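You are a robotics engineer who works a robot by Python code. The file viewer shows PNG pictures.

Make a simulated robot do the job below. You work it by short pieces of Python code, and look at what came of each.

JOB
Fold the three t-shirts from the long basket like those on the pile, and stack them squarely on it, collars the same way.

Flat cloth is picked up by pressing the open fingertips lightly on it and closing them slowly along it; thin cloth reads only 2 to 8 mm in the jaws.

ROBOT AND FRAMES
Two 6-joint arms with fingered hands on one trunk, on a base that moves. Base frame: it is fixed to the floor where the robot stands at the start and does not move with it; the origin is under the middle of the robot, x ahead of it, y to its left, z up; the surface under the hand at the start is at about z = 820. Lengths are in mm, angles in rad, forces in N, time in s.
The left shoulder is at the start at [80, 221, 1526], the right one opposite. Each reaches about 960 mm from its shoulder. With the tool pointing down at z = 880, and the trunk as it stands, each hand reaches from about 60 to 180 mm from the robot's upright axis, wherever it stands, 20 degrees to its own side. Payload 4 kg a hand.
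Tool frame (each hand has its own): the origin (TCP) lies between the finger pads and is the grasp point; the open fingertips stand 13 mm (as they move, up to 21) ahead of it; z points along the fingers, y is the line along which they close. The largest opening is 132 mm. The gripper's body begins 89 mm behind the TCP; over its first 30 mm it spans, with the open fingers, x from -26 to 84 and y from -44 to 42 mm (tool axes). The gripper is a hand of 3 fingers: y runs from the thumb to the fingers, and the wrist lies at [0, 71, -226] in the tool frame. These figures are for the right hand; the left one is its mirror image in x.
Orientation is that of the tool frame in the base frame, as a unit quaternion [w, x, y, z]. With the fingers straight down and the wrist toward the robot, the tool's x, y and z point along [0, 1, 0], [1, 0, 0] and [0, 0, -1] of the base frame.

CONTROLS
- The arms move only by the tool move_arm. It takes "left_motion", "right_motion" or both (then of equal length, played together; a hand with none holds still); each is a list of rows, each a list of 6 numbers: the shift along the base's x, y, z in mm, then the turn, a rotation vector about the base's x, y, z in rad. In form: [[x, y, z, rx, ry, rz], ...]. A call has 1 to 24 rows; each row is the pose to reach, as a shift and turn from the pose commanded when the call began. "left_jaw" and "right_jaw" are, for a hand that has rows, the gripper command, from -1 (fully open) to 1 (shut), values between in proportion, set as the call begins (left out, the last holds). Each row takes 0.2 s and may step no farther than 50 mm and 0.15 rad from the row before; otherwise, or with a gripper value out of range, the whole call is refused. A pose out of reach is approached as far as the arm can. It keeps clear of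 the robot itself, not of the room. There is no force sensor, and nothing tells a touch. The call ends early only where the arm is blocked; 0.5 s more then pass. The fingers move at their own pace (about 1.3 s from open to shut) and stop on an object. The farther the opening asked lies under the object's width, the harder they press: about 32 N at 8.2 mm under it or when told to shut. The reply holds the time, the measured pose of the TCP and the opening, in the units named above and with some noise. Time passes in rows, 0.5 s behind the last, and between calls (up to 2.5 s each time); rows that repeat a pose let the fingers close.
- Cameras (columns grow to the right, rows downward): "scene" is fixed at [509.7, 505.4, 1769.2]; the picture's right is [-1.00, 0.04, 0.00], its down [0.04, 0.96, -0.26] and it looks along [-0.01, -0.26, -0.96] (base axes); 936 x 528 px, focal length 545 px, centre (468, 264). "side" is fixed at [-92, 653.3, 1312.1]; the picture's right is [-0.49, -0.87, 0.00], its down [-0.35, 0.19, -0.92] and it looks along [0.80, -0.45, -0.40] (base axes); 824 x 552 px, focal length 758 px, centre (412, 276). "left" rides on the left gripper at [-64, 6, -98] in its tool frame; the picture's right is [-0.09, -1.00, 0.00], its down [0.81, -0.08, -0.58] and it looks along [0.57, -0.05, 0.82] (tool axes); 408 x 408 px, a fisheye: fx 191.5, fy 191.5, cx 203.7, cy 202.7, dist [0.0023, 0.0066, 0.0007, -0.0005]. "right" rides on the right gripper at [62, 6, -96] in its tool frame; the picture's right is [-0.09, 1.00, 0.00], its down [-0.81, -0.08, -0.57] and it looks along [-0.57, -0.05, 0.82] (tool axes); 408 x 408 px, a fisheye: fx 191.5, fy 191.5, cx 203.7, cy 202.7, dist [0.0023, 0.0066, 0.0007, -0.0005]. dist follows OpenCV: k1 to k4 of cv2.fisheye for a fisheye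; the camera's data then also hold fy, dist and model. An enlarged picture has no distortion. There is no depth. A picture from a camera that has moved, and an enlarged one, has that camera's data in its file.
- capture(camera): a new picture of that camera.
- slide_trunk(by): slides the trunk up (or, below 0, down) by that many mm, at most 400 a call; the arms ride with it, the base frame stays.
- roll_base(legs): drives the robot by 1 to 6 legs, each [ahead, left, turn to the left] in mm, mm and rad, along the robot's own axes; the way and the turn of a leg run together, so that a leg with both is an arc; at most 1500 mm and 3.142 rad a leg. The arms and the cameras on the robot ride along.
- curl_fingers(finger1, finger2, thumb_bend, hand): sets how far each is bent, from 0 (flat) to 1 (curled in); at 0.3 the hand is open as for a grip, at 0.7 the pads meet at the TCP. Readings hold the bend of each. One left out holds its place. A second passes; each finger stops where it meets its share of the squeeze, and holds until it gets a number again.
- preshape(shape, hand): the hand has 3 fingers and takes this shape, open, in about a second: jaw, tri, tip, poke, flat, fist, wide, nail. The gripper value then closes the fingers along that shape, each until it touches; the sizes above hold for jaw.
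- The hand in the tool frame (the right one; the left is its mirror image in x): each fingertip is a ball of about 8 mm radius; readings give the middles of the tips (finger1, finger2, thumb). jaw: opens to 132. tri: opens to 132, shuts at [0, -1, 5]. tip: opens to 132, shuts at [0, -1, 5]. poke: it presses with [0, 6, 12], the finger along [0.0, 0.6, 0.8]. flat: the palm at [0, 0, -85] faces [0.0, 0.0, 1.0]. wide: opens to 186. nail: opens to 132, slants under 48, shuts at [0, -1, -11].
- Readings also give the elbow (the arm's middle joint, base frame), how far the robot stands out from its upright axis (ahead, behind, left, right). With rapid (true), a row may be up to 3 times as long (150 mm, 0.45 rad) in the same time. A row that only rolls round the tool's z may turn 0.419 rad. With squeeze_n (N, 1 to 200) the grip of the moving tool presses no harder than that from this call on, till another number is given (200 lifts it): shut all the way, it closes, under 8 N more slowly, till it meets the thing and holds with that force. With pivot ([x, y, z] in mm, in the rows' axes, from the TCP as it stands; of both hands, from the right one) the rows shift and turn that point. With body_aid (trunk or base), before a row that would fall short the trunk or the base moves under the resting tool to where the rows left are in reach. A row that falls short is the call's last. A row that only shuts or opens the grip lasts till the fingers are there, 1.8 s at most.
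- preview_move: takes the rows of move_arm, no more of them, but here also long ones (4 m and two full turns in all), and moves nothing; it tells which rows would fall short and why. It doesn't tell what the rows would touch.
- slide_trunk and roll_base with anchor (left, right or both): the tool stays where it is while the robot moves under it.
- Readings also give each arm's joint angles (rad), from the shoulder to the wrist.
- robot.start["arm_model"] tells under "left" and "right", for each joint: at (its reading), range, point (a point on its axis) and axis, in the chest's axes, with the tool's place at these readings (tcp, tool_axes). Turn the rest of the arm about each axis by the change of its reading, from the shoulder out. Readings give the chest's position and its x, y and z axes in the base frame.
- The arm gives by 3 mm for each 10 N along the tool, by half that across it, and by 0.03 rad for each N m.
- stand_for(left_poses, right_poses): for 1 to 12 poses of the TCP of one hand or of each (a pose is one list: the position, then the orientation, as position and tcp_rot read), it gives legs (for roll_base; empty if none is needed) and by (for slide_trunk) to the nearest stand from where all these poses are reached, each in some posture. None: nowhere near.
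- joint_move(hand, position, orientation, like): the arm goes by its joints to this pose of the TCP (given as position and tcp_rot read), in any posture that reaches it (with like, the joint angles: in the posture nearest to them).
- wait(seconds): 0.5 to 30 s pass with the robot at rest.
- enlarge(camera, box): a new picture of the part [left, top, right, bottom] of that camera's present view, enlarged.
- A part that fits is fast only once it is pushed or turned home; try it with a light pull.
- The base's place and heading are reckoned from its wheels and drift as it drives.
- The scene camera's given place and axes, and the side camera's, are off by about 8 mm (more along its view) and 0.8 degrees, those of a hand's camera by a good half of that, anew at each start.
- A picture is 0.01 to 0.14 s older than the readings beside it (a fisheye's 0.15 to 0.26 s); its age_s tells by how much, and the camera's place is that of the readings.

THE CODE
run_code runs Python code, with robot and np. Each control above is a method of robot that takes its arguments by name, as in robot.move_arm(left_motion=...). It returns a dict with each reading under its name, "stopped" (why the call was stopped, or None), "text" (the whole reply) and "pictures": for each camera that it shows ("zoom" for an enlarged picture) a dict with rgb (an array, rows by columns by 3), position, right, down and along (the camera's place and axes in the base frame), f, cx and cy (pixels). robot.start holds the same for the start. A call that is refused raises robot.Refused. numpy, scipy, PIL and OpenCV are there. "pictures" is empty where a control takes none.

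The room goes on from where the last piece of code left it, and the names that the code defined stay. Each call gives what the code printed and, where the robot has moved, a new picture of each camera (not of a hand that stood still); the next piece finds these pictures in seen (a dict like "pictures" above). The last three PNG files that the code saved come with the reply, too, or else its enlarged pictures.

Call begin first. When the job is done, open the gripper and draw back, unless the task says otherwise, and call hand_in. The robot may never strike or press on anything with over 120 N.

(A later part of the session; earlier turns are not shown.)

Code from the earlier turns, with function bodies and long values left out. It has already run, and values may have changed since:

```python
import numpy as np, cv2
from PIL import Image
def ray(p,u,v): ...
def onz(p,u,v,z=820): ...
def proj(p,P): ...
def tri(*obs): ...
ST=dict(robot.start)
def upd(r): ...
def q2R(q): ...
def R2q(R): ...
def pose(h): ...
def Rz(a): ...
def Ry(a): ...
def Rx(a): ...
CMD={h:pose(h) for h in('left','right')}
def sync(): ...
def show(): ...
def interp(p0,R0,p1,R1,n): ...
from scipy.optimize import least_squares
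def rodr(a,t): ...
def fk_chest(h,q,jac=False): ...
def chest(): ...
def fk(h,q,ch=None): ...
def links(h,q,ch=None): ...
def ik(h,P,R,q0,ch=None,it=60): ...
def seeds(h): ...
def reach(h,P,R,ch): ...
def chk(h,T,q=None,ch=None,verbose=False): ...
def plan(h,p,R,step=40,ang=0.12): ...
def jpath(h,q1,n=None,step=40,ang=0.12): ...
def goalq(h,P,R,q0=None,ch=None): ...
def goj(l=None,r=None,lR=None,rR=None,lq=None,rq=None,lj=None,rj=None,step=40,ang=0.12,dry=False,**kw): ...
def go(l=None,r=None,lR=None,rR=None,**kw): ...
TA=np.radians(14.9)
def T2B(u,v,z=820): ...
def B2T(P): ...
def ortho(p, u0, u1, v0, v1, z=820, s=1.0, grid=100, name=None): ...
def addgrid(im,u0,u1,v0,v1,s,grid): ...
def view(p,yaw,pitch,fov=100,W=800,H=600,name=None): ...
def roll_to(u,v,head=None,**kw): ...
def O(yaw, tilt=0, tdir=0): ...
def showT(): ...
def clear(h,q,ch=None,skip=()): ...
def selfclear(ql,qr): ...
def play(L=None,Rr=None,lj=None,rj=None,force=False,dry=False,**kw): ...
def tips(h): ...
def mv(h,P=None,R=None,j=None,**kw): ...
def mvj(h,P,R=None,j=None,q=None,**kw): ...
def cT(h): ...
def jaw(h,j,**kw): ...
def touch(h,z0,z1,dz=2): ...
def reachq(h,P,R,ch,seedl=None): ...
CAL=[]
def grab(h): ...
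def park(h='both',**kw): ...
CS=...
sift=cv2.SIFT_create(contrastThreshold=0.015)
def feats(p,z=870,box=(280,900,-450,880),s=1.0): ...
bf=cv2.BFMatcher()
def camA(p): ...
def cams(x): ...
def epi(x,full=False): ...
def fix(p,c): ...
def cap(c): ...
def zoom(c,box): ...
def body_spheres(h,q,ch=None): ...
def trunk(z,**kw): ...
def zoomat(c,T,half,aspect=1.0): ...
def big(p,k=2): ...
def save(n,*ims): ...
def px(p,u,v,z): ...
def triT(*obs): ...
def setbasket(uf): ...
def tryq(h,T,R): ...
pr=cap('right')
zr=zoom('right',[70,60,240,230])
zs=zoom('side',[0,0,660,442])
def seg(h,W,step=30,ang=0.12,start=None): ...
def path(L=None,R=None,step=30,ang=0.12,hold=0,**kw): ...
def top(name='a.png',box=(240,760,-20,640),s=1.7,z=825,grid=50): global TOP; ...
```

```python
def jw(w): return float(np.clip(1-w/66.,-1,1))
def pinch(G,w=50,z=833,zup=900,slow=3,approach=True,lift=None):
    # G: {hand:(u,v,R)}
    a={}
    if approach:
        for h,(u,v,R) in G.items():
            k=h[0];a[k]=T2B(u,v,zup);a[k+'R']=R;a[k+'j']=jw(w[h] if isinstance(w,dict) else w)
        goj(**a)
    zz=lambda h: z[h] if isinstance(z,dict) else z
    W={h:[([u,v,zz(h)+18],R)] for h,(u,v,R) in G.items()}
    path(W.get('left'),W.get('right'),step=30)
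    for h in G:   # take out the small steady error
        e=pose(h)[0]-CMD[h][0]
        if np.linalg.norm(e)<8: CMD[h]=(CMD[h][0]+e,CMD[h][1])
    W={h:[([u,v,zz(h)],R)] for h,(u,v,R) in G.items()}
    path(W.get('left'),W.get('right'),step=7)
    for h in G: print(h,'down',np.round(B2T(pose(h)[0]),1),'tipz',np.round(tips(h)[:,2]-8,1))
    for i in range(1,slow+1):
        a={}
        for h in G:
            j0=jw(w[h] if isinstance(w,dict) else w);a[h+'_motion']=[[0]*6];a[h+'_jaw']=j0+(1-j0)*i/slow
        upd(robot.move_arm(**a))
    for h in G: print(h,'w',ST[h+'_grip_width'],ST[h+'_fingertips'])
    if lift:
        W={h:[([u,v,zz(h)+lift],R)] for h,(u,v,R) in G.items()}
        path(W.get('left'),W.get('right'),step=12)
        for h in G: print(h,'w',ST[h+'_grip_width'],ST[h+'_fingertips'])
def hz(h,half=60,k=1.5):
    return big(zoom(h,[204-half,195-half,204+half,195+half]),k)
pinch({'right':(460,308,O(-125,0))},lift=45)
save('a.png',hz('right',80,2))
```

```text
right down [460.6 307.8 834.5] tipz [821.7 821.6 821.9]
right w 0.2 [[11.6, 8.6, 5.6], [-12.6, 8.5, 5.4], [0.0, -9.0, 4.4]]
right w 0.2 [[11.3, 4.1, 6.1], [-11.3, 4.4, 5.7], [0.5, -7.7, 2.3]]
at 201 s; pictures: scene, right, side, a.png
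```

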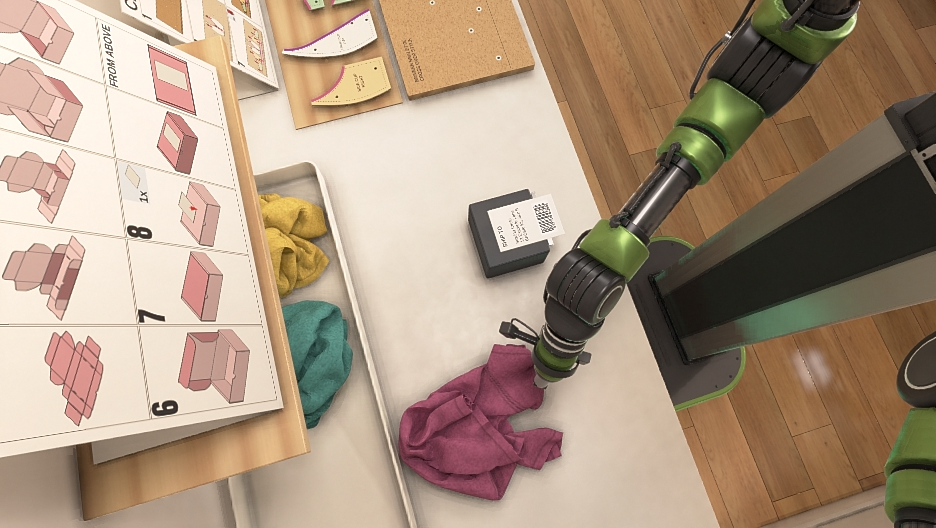

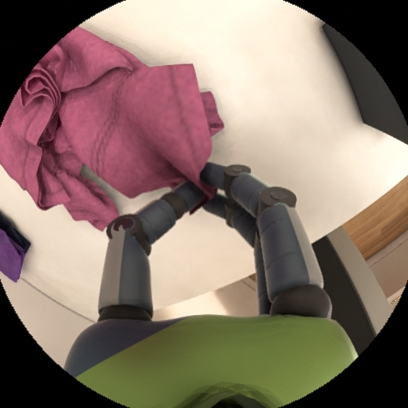

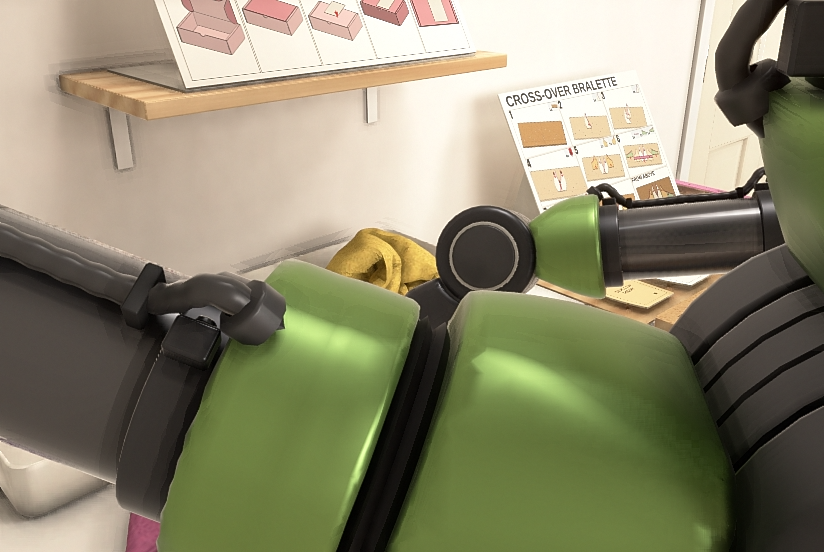

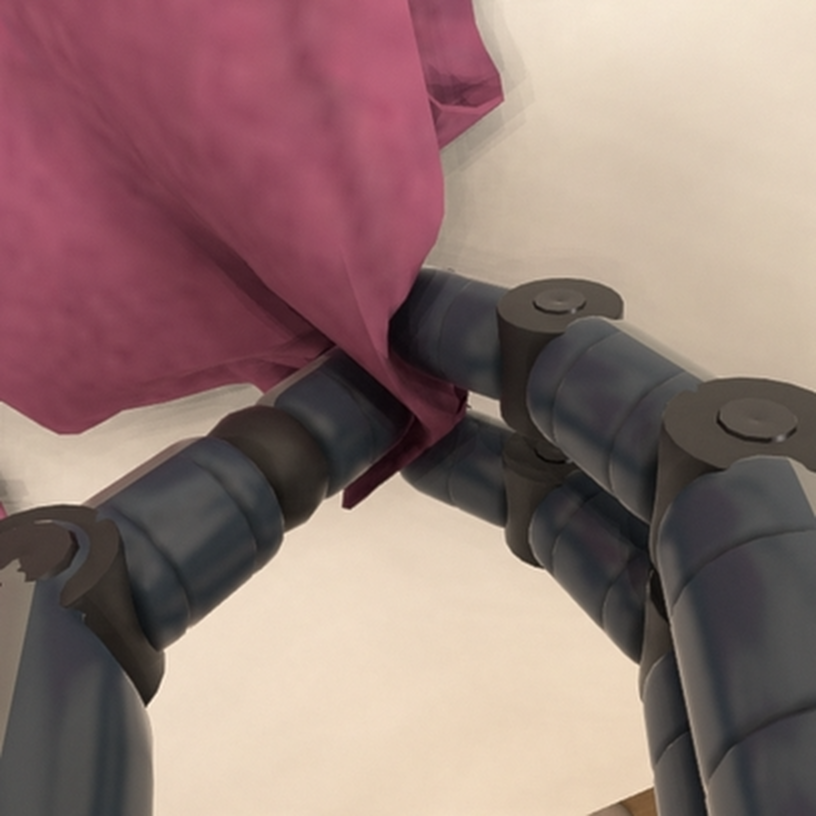

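```python
path(R=[([465,255,890],O(-100,15))],step=20)
mvj('left',[470,480,950],O(90,25),j=jw(50))
z=zoomat('left',[490,430,828],55)
save('a.png',big(z),ortho(z,420,600,350,530,z=828,s=4,grid=20))
```

```text
at 205 s; pictures: scene, right, left, side, a.png
```

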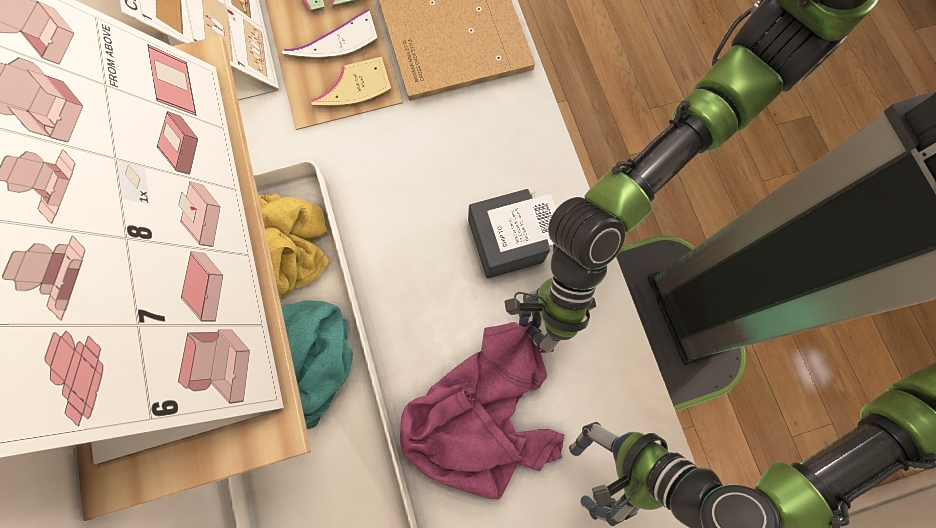

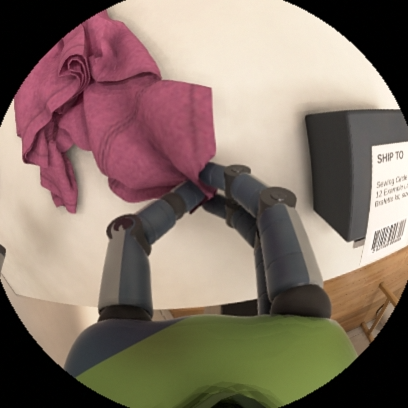

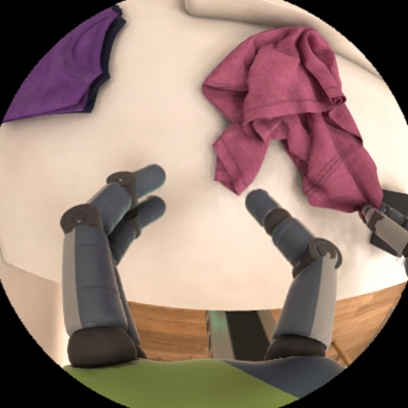

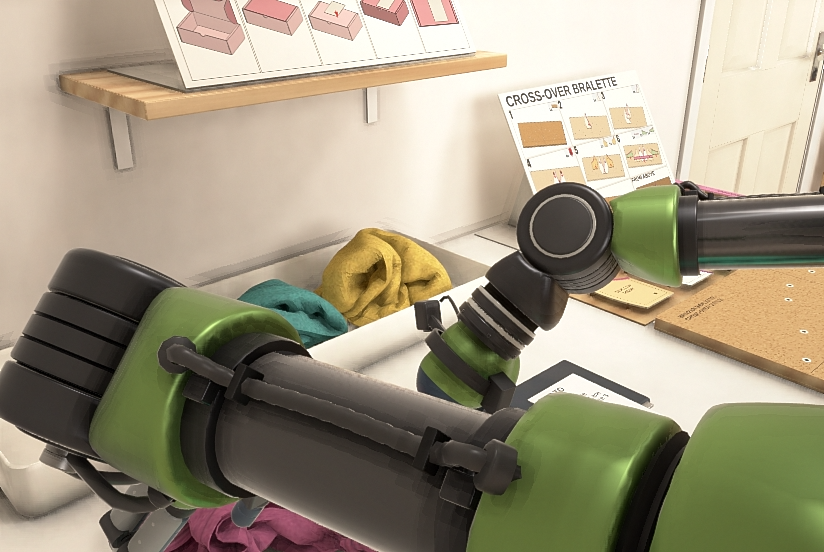

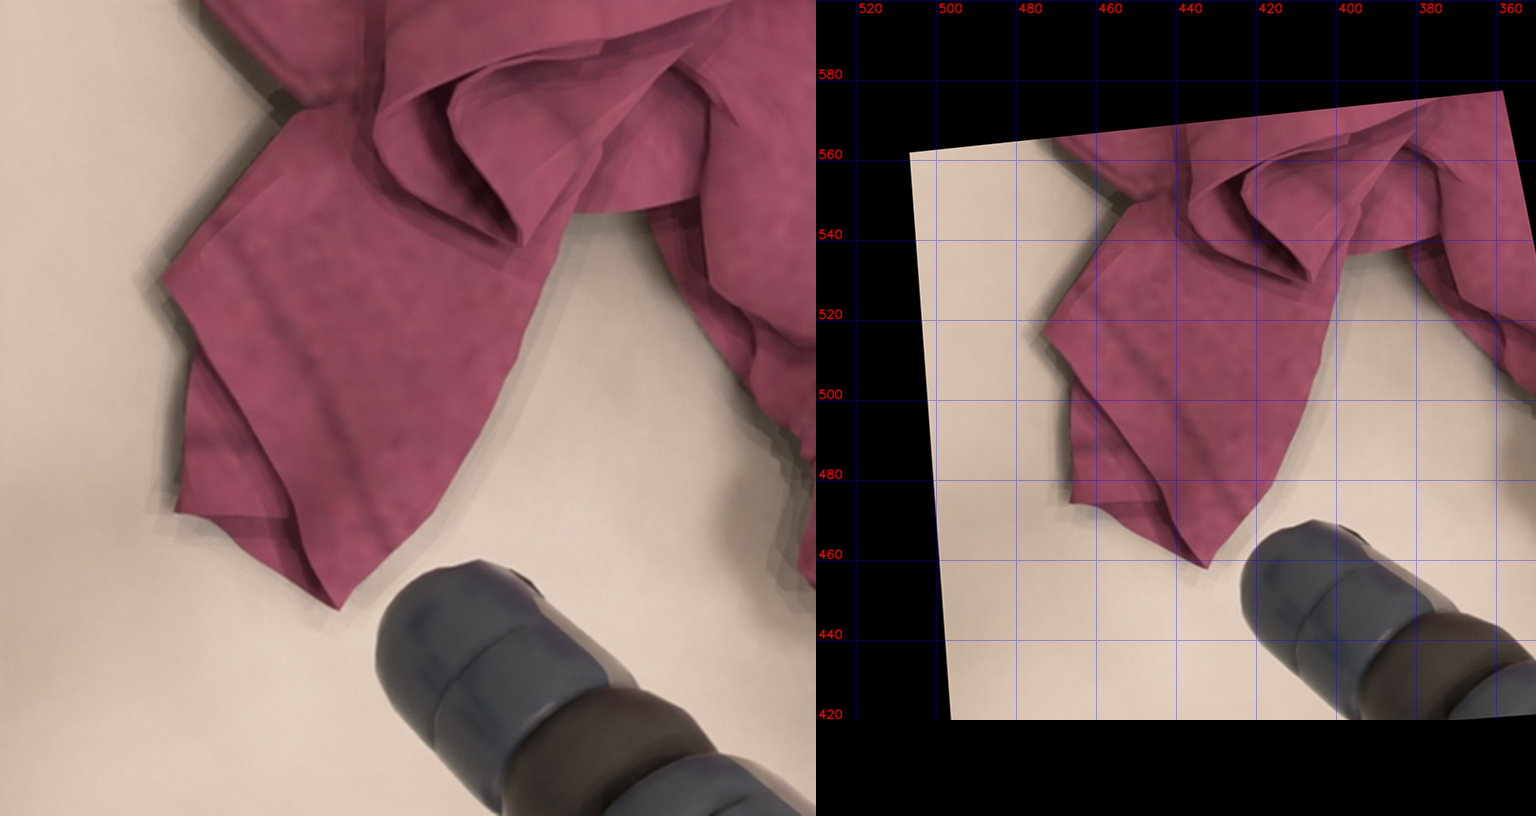

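```python
pinch({'left':(476,430,O(90,0))},w=46,z=833,lift=40)
save('a.png',hz('left',80,1.5))
path(L=[([480,470,900],O(90,15)),([520,520,1050],O(90,40)),([600,560,1200],O(90,60)),([620,570,1340],O(90,78))],
     R=[([470,270,900],O(-90,15)),([520,240,1050],O(-90,40)),([600,200,1200],O(-90,60)),([620,170,1340],O(-90,78))],step=30)
showT()
```

```text
left down [476.  429.8 834.8] tipz [821.5 820.8 821.6]
left w 9.0 [[-11.4, 9.4, 3.0], [11.8, 4.6, 2.4], [-0.4, -3.4, -0.4]]
left w 8.7 [[-11.4, 9.4, 3.0], [11.8, 4.6, 2.4], [-0.4, -3.4, -0.4]]
left T [619.4, 570.1, 1341.4] w 7.8 j [0.46, -0.04, 0.0, 2.29, 1.2, -1.38, 0.88]
right T [620.1, 170.6, 1340.5] w 0.2 j [-0.15, -0.13, 0.0, 2.37, 0.68, -0.98, 1.18]
baseT [ 42.5 278.6] 0.265 chestz 1578.2 t 217.6
at 218 s; pictures: scene, right, left, side, a.png
```

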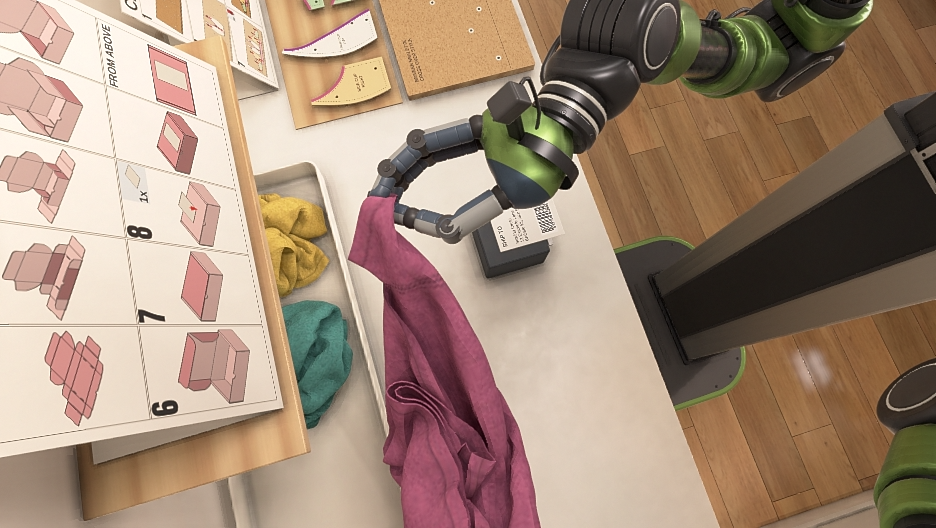

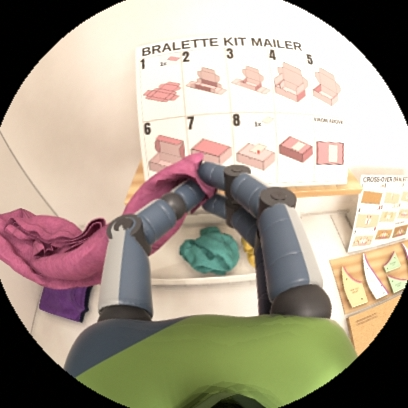

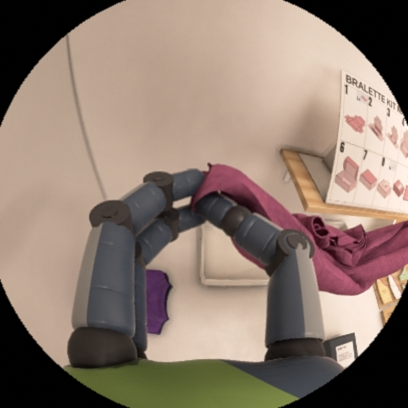

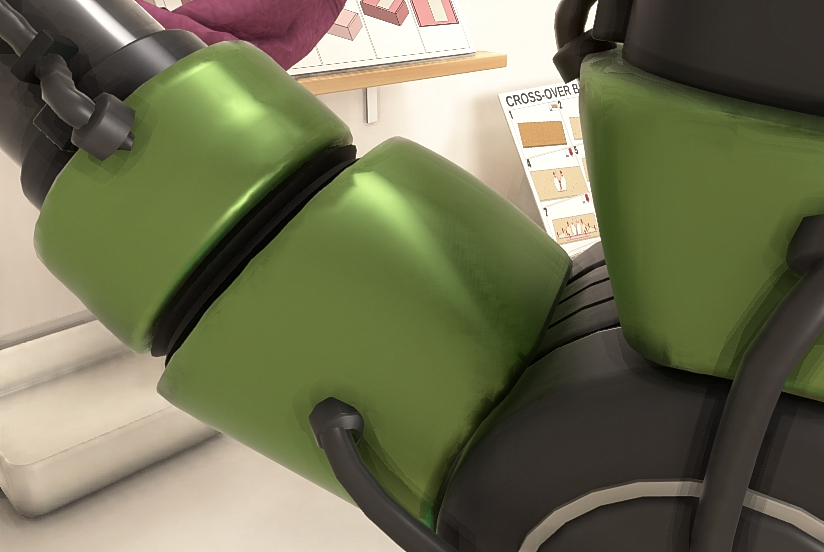

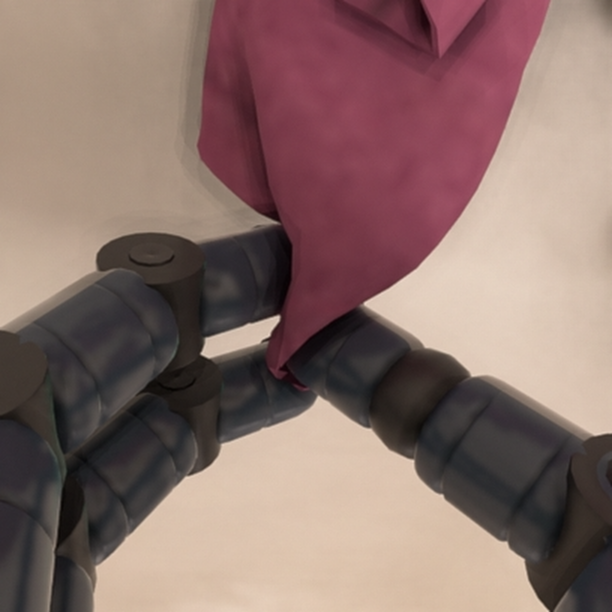

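```python
def shake(d,n=3,hands=('left','right')):
    d=T2B(*d);rows=[]
    for i in range(n): rows+=[list(d)+[0,0,0],[0]*6] if True else []
    rows=[[float(a) for a in r] for r in rows]+[[0]*6]*3
    return upd(robot.move_arm(**{h+'_motion':rows for h in hands},rapid=True))
path(L=[([620,600,1340],)],R=[([620,135,1340],)],step=10)
save('a.png',cap('scene')['rgb'],cap('right')['rgb'])
shake([0,0,-110],3)
showT()
```

```text
left T [621.3, 600.8, 1344.2] w 7.7 j [0.55, 0.01, 0.0, 2.25, 1.25, -1.44, 0.86]
right T [616.0, 133.5, 1339.6] w 0.2 j [-0.02, -0.15, 0.0, 2.39, 0.81, -1.04, 1.09]
baseT [ 42.5 278.6] 0.265 chestz 1578.3 t 224.8
at 225 s; pictures: scene, right, left, side, a.png
```

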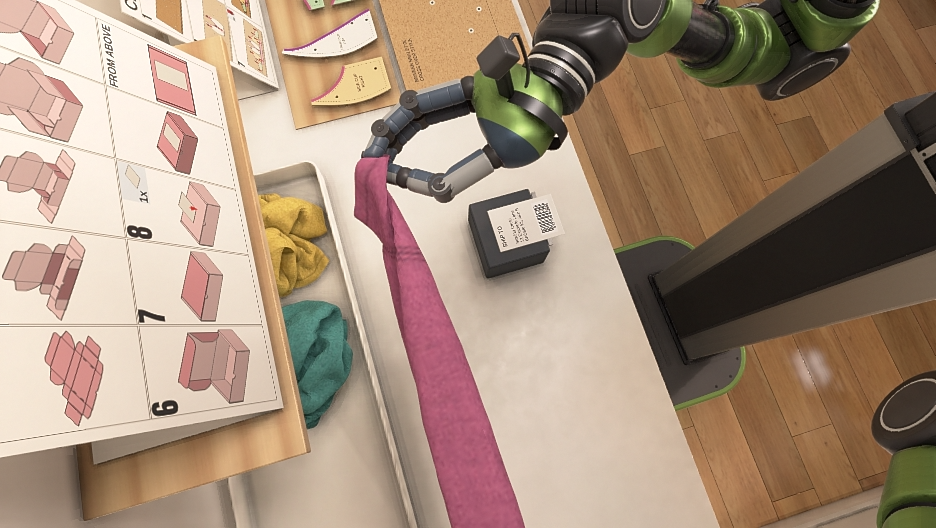

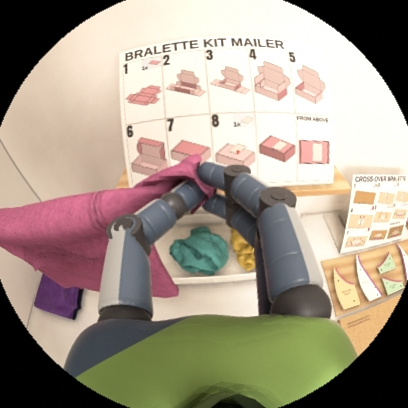

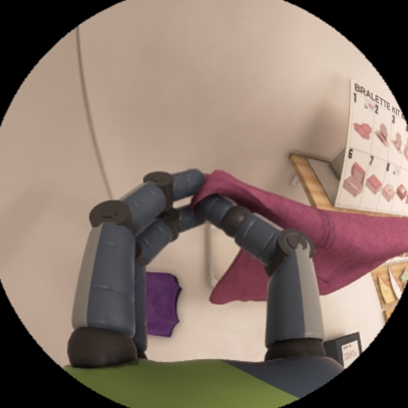

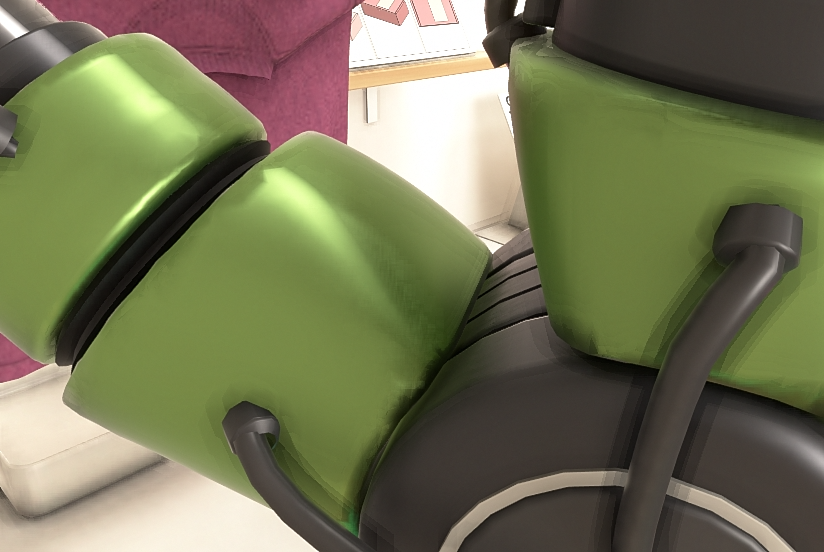

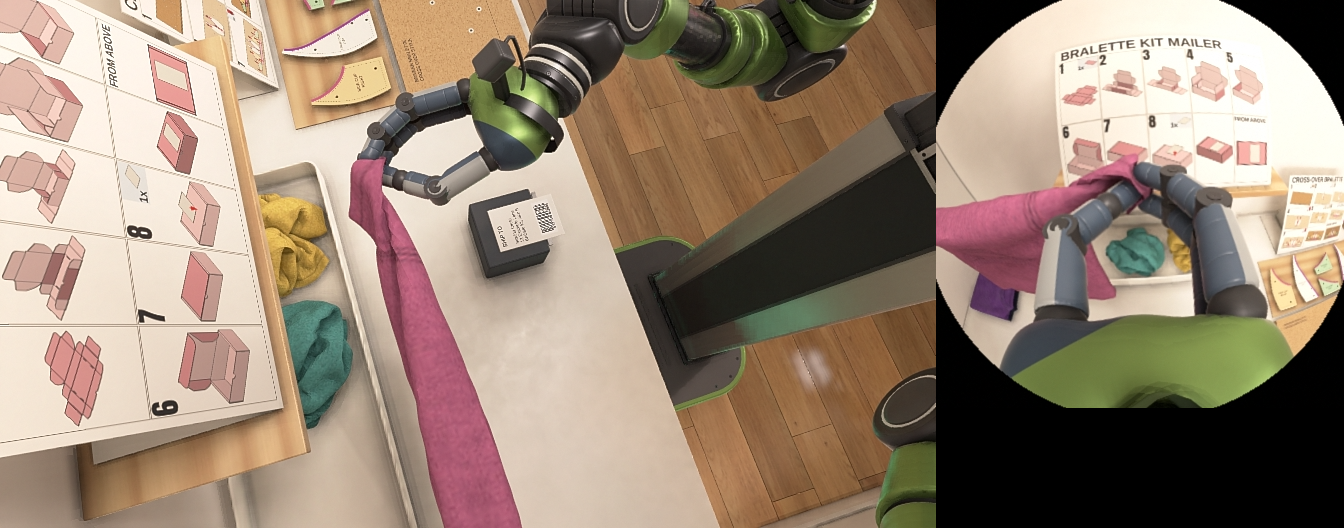

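```python
OFF=np.zeros(2);TA0=TA
def T2B(u,v,z=820):
    return np.array([u*np.cos(TA)-v*np.sin(TA)+OFF[0],u*np.sin(TA)+v*np.cos(TA)+OFF[1],z],float)
def B2T(P):
    x,y=P[0]-OFF[0],P[1]-OFF[1]
    return np.array([x*np.cos(TA)+y*np.sin(TA),-x*np.sin(TA)+y*np.cos(TA),P[2]])
def retie(p):
    # picture given in the calibration-time base frame -> present base frame
    R=Rz(np.degrees(TA-TA0)).as_matrix();p=dict(p)
    p['position']=R@np.array(p['position'])+np.r_[OFF,0]
    for k in('right','down','along'): p[k]=R@np.array(p[k])
    return p
_fix=fix
def fix(p,c):
    if p.get('fixed'): return p
    p=_fix(p,c)
    return retie(p) if c in('scene','side') else p
def ortho(p,u0,u1,v0,v1,z=820,s=1.0,grid=100,name=None):
    H=int((u1-u0)*s);W=int((v1-v0)*s)
    U,V=np.meshgrid(u1-(np.arange(H)+.5)/s,v1-(np.arange(W)+.5)/s,indexing='ij')
    P=np.stack([U*np.cos(TA)-V*np.sin(TA)+OFF[0],U*np.sin(TA)+V*np.cos(TA)+OFF[1],np.full_like(U,z)],-1)
    m=proj(p,P).astype(np.float32)
    im=cv2.remap(np.ascontiguousarray(p['rgb']),m[...,0],m[...,1],cv2.INTER_CUBIC)
    if grid: im=addgrid(im,u0,u1,v0,v1,s,grid)
    if name: Image.fromarray(im).save(name)
    return im
REF=[_fix(p,h) for h,p,_ in CAL if h=='right']+[_fix(p,'scene') for p in (CS[1],CS[4])]
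zs=zoom('side',[90,0,380,194]);save('a.png',zs['rgb'])
```

```text
at 226 s; pictures: a.png
```

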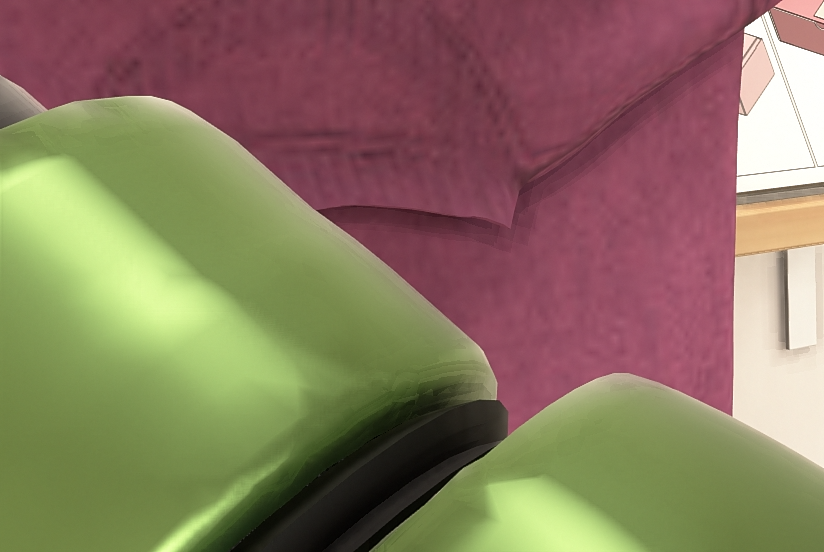

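```python
def baseT():
    x,y,h=ST['robot x, y, heading'];return B2T([x,y,0])[:2],h-TA
def roll(du,dv=0,**kw):
    r=upd(robot.roll_base(legs=[[float(du),float(dv),0]],**kw));sync();return r
path(L=[([620,567,1340],)],R=[([620,102,1340],)],step=15)
roll(-320)
showT()
path(L=[([225,567,1250],O(90,65))],R=[([225,102,1250],O(-90,65))],step=25)
save('a.png',cap('side')['rgb'])
path(L=[([225,567,1010],O(90,35))],R=[([225,102,1010],O(-90,35))],step=25)
showT()
```

```text
left T [298.5, 562.5, 1342.0] w 7.7 j [0.45, -0.04, 0.0, 2.29, 1.19, -1.37, 0.88]
right T [295.3, 97.8, 1340.0] w 0.2 j [0.1, -0.14, 0.0, 2.39, 0.91, -1.12, 1.03]
baseT [-282.   276.4] 0.272 chestz 1578.8 t 229.4
left T [227.2, 566.0, 1010.9] w 7.8 j [0.44, -0.14, 0.0, 1.8, 0.88, -1.51, 0.91]
right T [228.0, 102.8, 1010.3] w 0.2 j [0.08, -0.22, 0.0, 1.88, 0.8, -1.23, 1.15]
baseT [-281.9  276.4] 0.272 chestz 1579.2 t 235.3
at 235 s; pictures: scene, right, left, side, a.png
```

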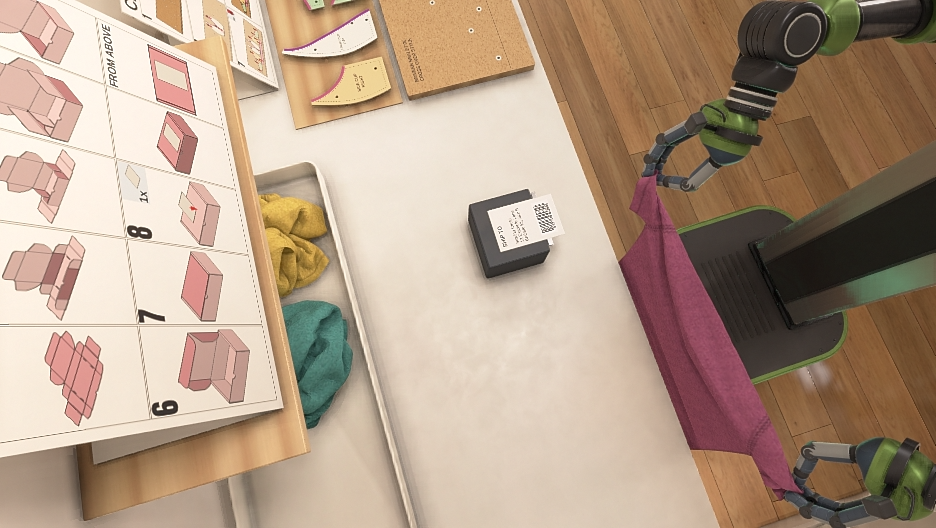

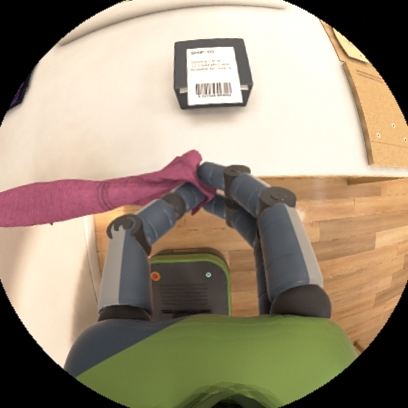

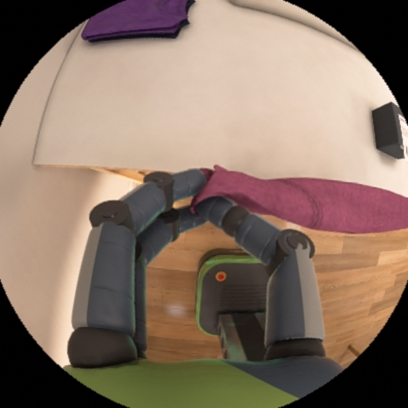

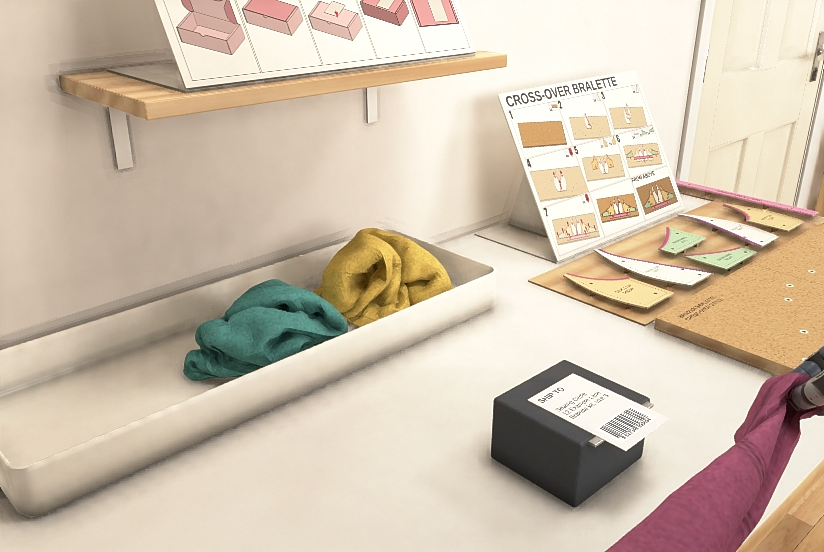

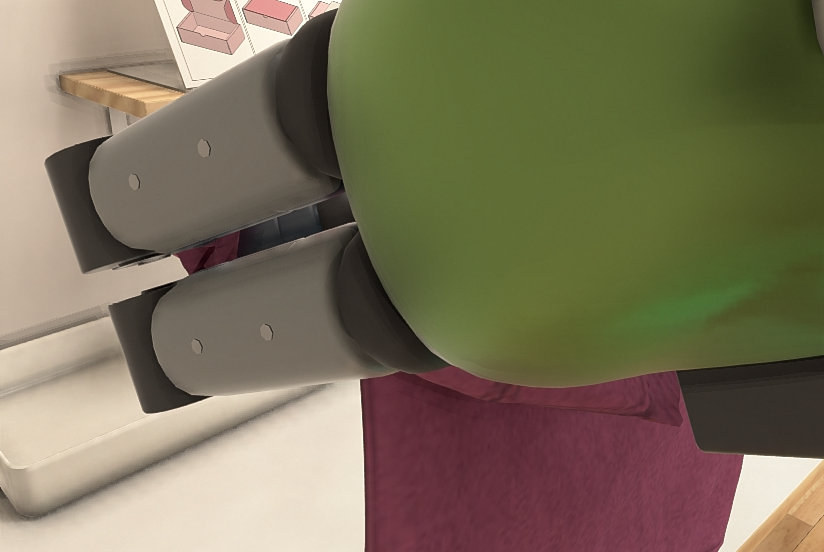

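```python
r=upd(robot.roll_base(legs=[[160,0,0]]));sync();p1=cap('scene')
r=upd(robot.roll_base(legs=[[162,0,-0.006]]));sync();showT()
save('a.png',p1['rgb'][:,300:800])
```

```text
left T [554.0, 561.7, 1011.2] w 7.8 j [0.44, -0.14, 0.0, 1.8, 0.88, -1.51, 0.91]
right T [548.9, 97.8, 1011.1] w 0.2 j [0.08, -0.23, 0.0, 1.88, 0.8, -1.23, 1.16]
baseT [ 42.7 276.7] 0.256 chestz 1578.7 t 240.9
at 241 s; pictures: scene, right, left, side, a.png
```

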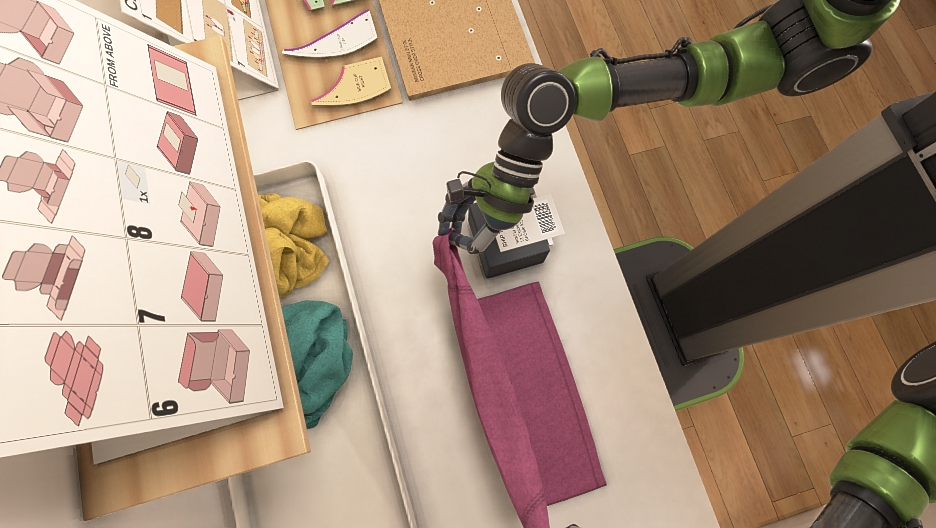

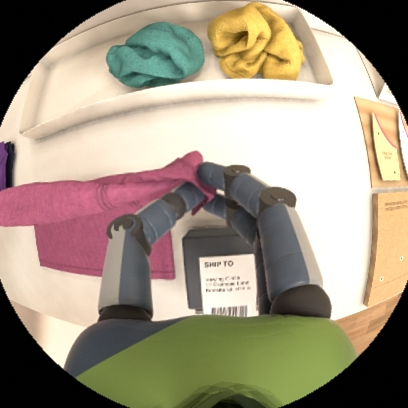

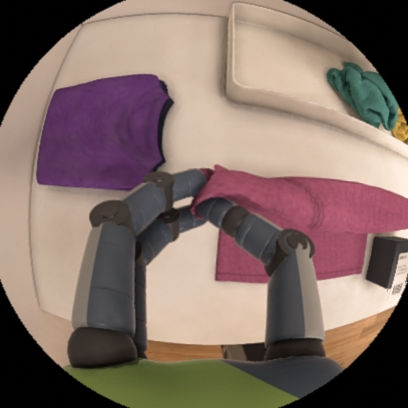

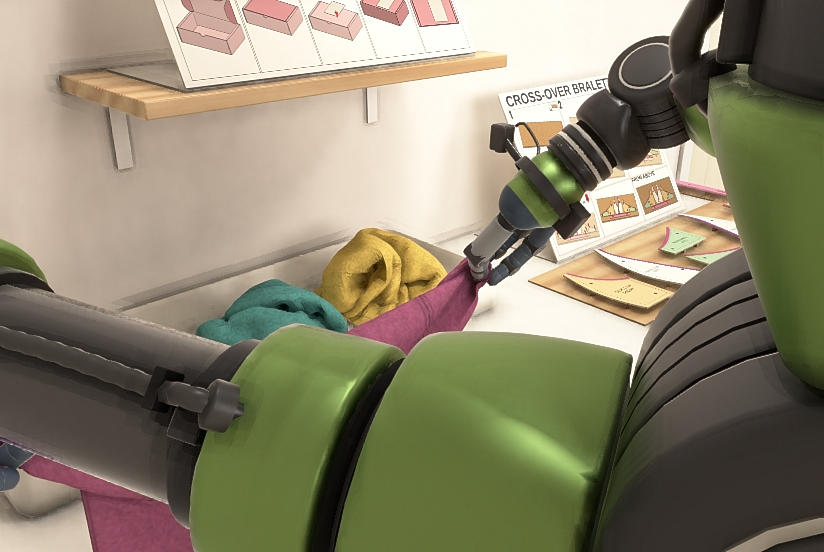

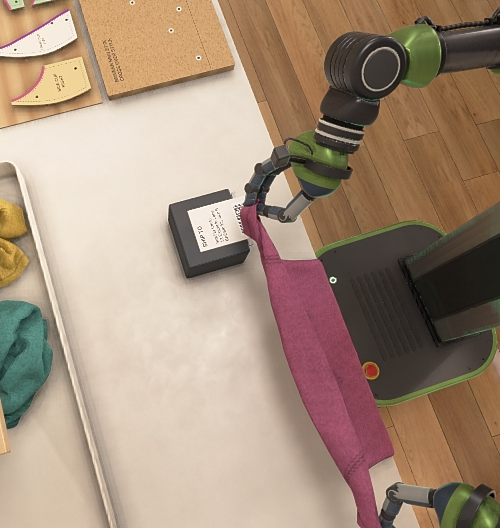

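```python
p=cap('scene');print(B2T(onz(p,538,283,824)),B2T(onz(p,605,485,824)))
path(L=[([620,562,930],O(90,32)),([690,562,848],O(90,30))],R=[([620,98,930],O(-90,32)),([690,98,848],O(-90,30))],step=20)
upd(robot.move_arm(left_motion=[[0]*6],right_motion=[[0]*6],left_jaw=jw(55),right_jaw=jw(55)))
path(L=[([680,575,940],)],R=[([680,85,940],)],step=25)
park(lj=-1,rj=-1);top(box=(240,760,20,640),s=1.7);
```

```text
[414.38 176.89 824.  ] [422.46 524.57 824.  ]
at 253 s; pictures: scene, right, left, side, a.png
```

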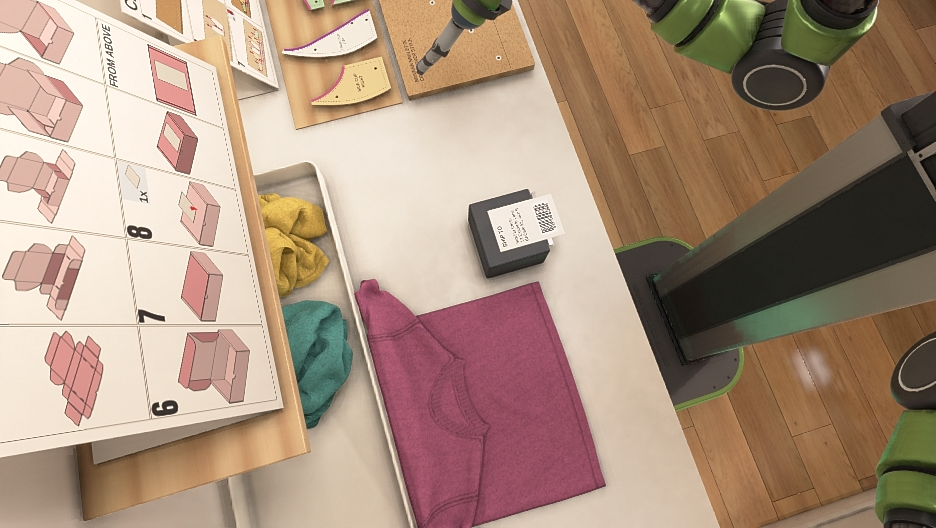

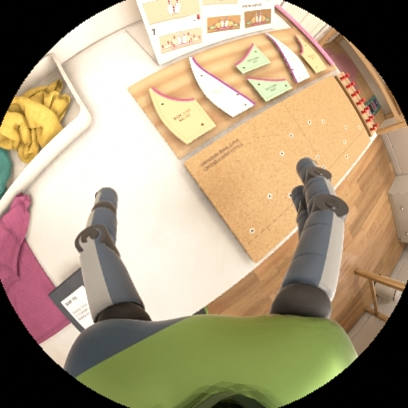

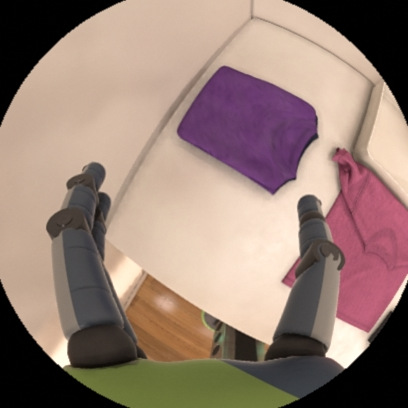

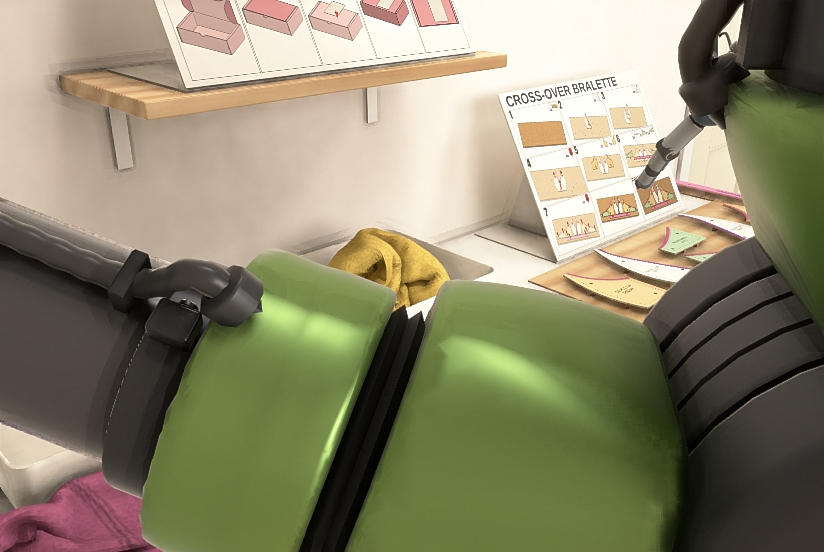

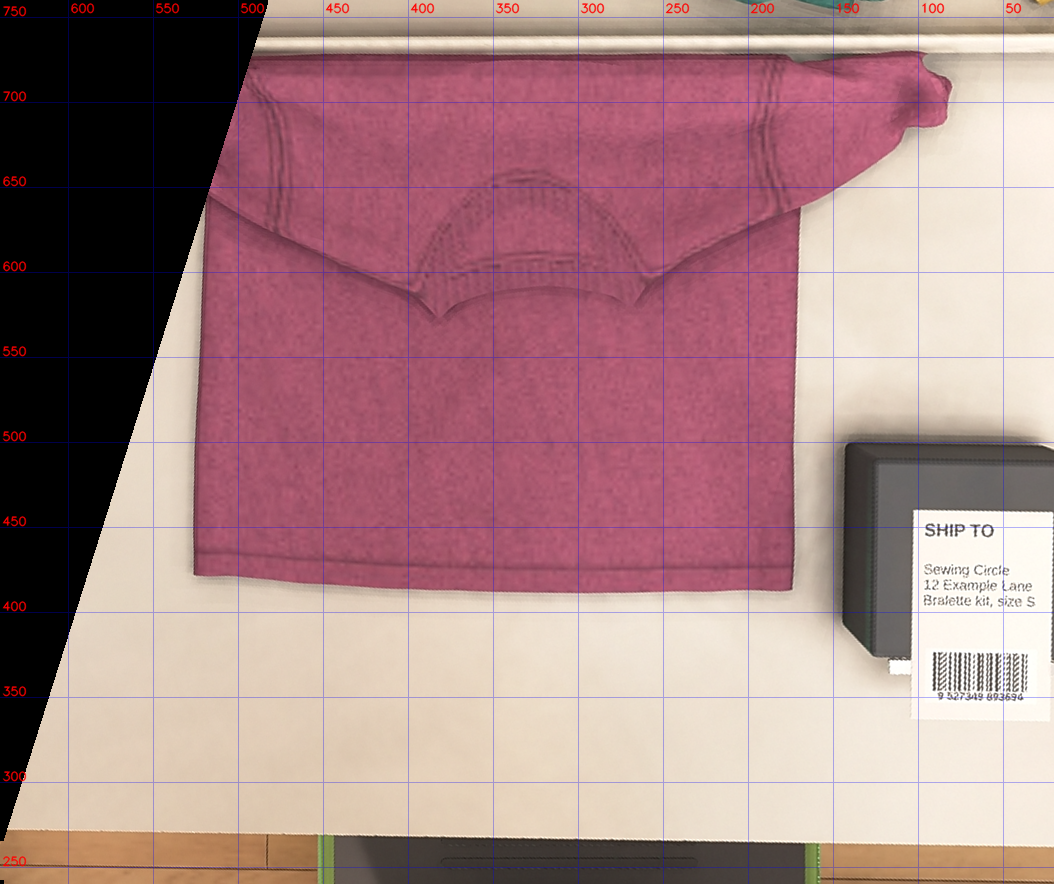

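```python
def featsT(p,z,box,s=1.2):
    im=ortho(p,*box,z=z,s=s,grid=0);g=cv2.cvtColor(im,cv2.COLOR_RGB2GRAY)
    mask=cv2.erode((g>3).astype(np.uint8),np.ones((11,11)))
    k,d=sift.detectAndCompute(cv2.createCLAHE(2.0,(4,4)).apply(g),mask)
    return np.array([T2B(box[1]-(x.pt[1]+.5)/s,box[3]-(x.pt[0]+.5)/s,z) for x in k]),d
MB=(270,790,-520,-235)
FR=[featsT(p,840,MB) if ortho(p,*MB,z=840,grid=0).any() else (np.zeros((0,3)),None) for p in REF]
MAPX=[];MAPD=[]
for i in range(len(REF)):
  for j in range(i+1,len(REF)):
    if FR[i][1] is None or FR[j][1] is None or len(FR[j][1])<3: continue
    for a,b in bf.knnMatch(FR[i][1],FR[j][1],k=2):
        A,B=FR[i][0][a.queryIdx],FR[j][0][a.trainIdx]
        if a.distance<0.75*b.distance and np.linalg.norm(A-B)<40:
            da=A-REF[i]['position'];db=B-REF[j]['position']
            if np.linalg.norm(np.cross(da,db))/np.linalg.norm(da)/np.linalg.norm(db)<0.2: continue
            X,e=tri((REF[i],*proj(REF[i],A)),(REF[j],*proj(REF[j],B)))
            if e[0]<1 and 815<X[2]<865: MAPX+=[B2T(X)]*2;MAPD+=[FR[i][1][a.queryIdx],FR[j][1][a.trainIdx]]
MAPX=np.array(MAPX);MAPD=np.array(MAPD);print(len(MAPX),np.median(MAPX[MAPX[:,0]<530][:,2]),np.median(MAPX[MAPX[:,0]>550][:,2]))
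CORKZ=float(np.median(MAPX[MAPX[:,0]<530][:,2]))
def reloc(apply=True):
    global TA,OFF
    p=cap('right');P,D=featsT(p,840,MB);A=[];B=[]
    for a in bf.match(D,MAPD):
        X=MAPX[a.trainIdx];d=P[a.queryIdx]-p['position'];Y=p['position']+d*(X[2]-p['position'][2])/d[2]
        if a.distance<300 and np.linalg.norm(B2T(Y)-X)<35: A.append(X[:2]);B.append(B2T(Y)[:2])
    A=np.array(A);B=np.array(B);c=A.mean(0)
    def res(x):
        R=np.array([[np.cos(x[2]),-np.sin(x[2])],[np.sin(x[2]),np.cos(x[2])]]);return ((A-c)@R.T+c+x[:2]-B).ravel()
    x=np.r_[np.median(B-A,0),0]
    for f in(4,1.5): x=least_squares(res,x,loss='cauchy',f_scale=f,x_scale=[1,1,.01]).x
    e=np.linalg.norm(res(x).reshape(-1,2),axis=1);print('reloc',np.round(x,4).tolist(),'at',c,'n',len(A),'inl',(e<2.5).sum(),'med',np.median(e))
    if apply:
        cB=T2B(*(c+x[:2]))[:2];TA=TA+x[2];OFF=np.zeros(2);OFF=cB-T2B(*c)[:2]
    return x
reloc(False)
mvj('right',[560,-130,1060],O(-90,35));reloc(False)
mvj('right',[520,300,1080],O(-90,35));pr=cap('right');zs=zoom('scene',[380,280,700,460])
a=ortho(pr,380,740,150,560,z=824,s=1.5,grid=50);b=ortho(cap('scene'),380,740,150,560,z=824,s=1.5,grid=50);save('a.png',a,b)
```

```text
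300 839.6616208276705 835.3491997213928
reloc [-3.3893, -5.3115, -0.0044] at [ 526.64 -310.84] n 76 inl 36 med 3.009392753835816
reloc [-5.205, -4.6824, -0.0051] at [ 607.02 -305.82] n 32 inl 25 med 0.9749518439556712
at 259 s; pictures: scene, right, side, a.png
```

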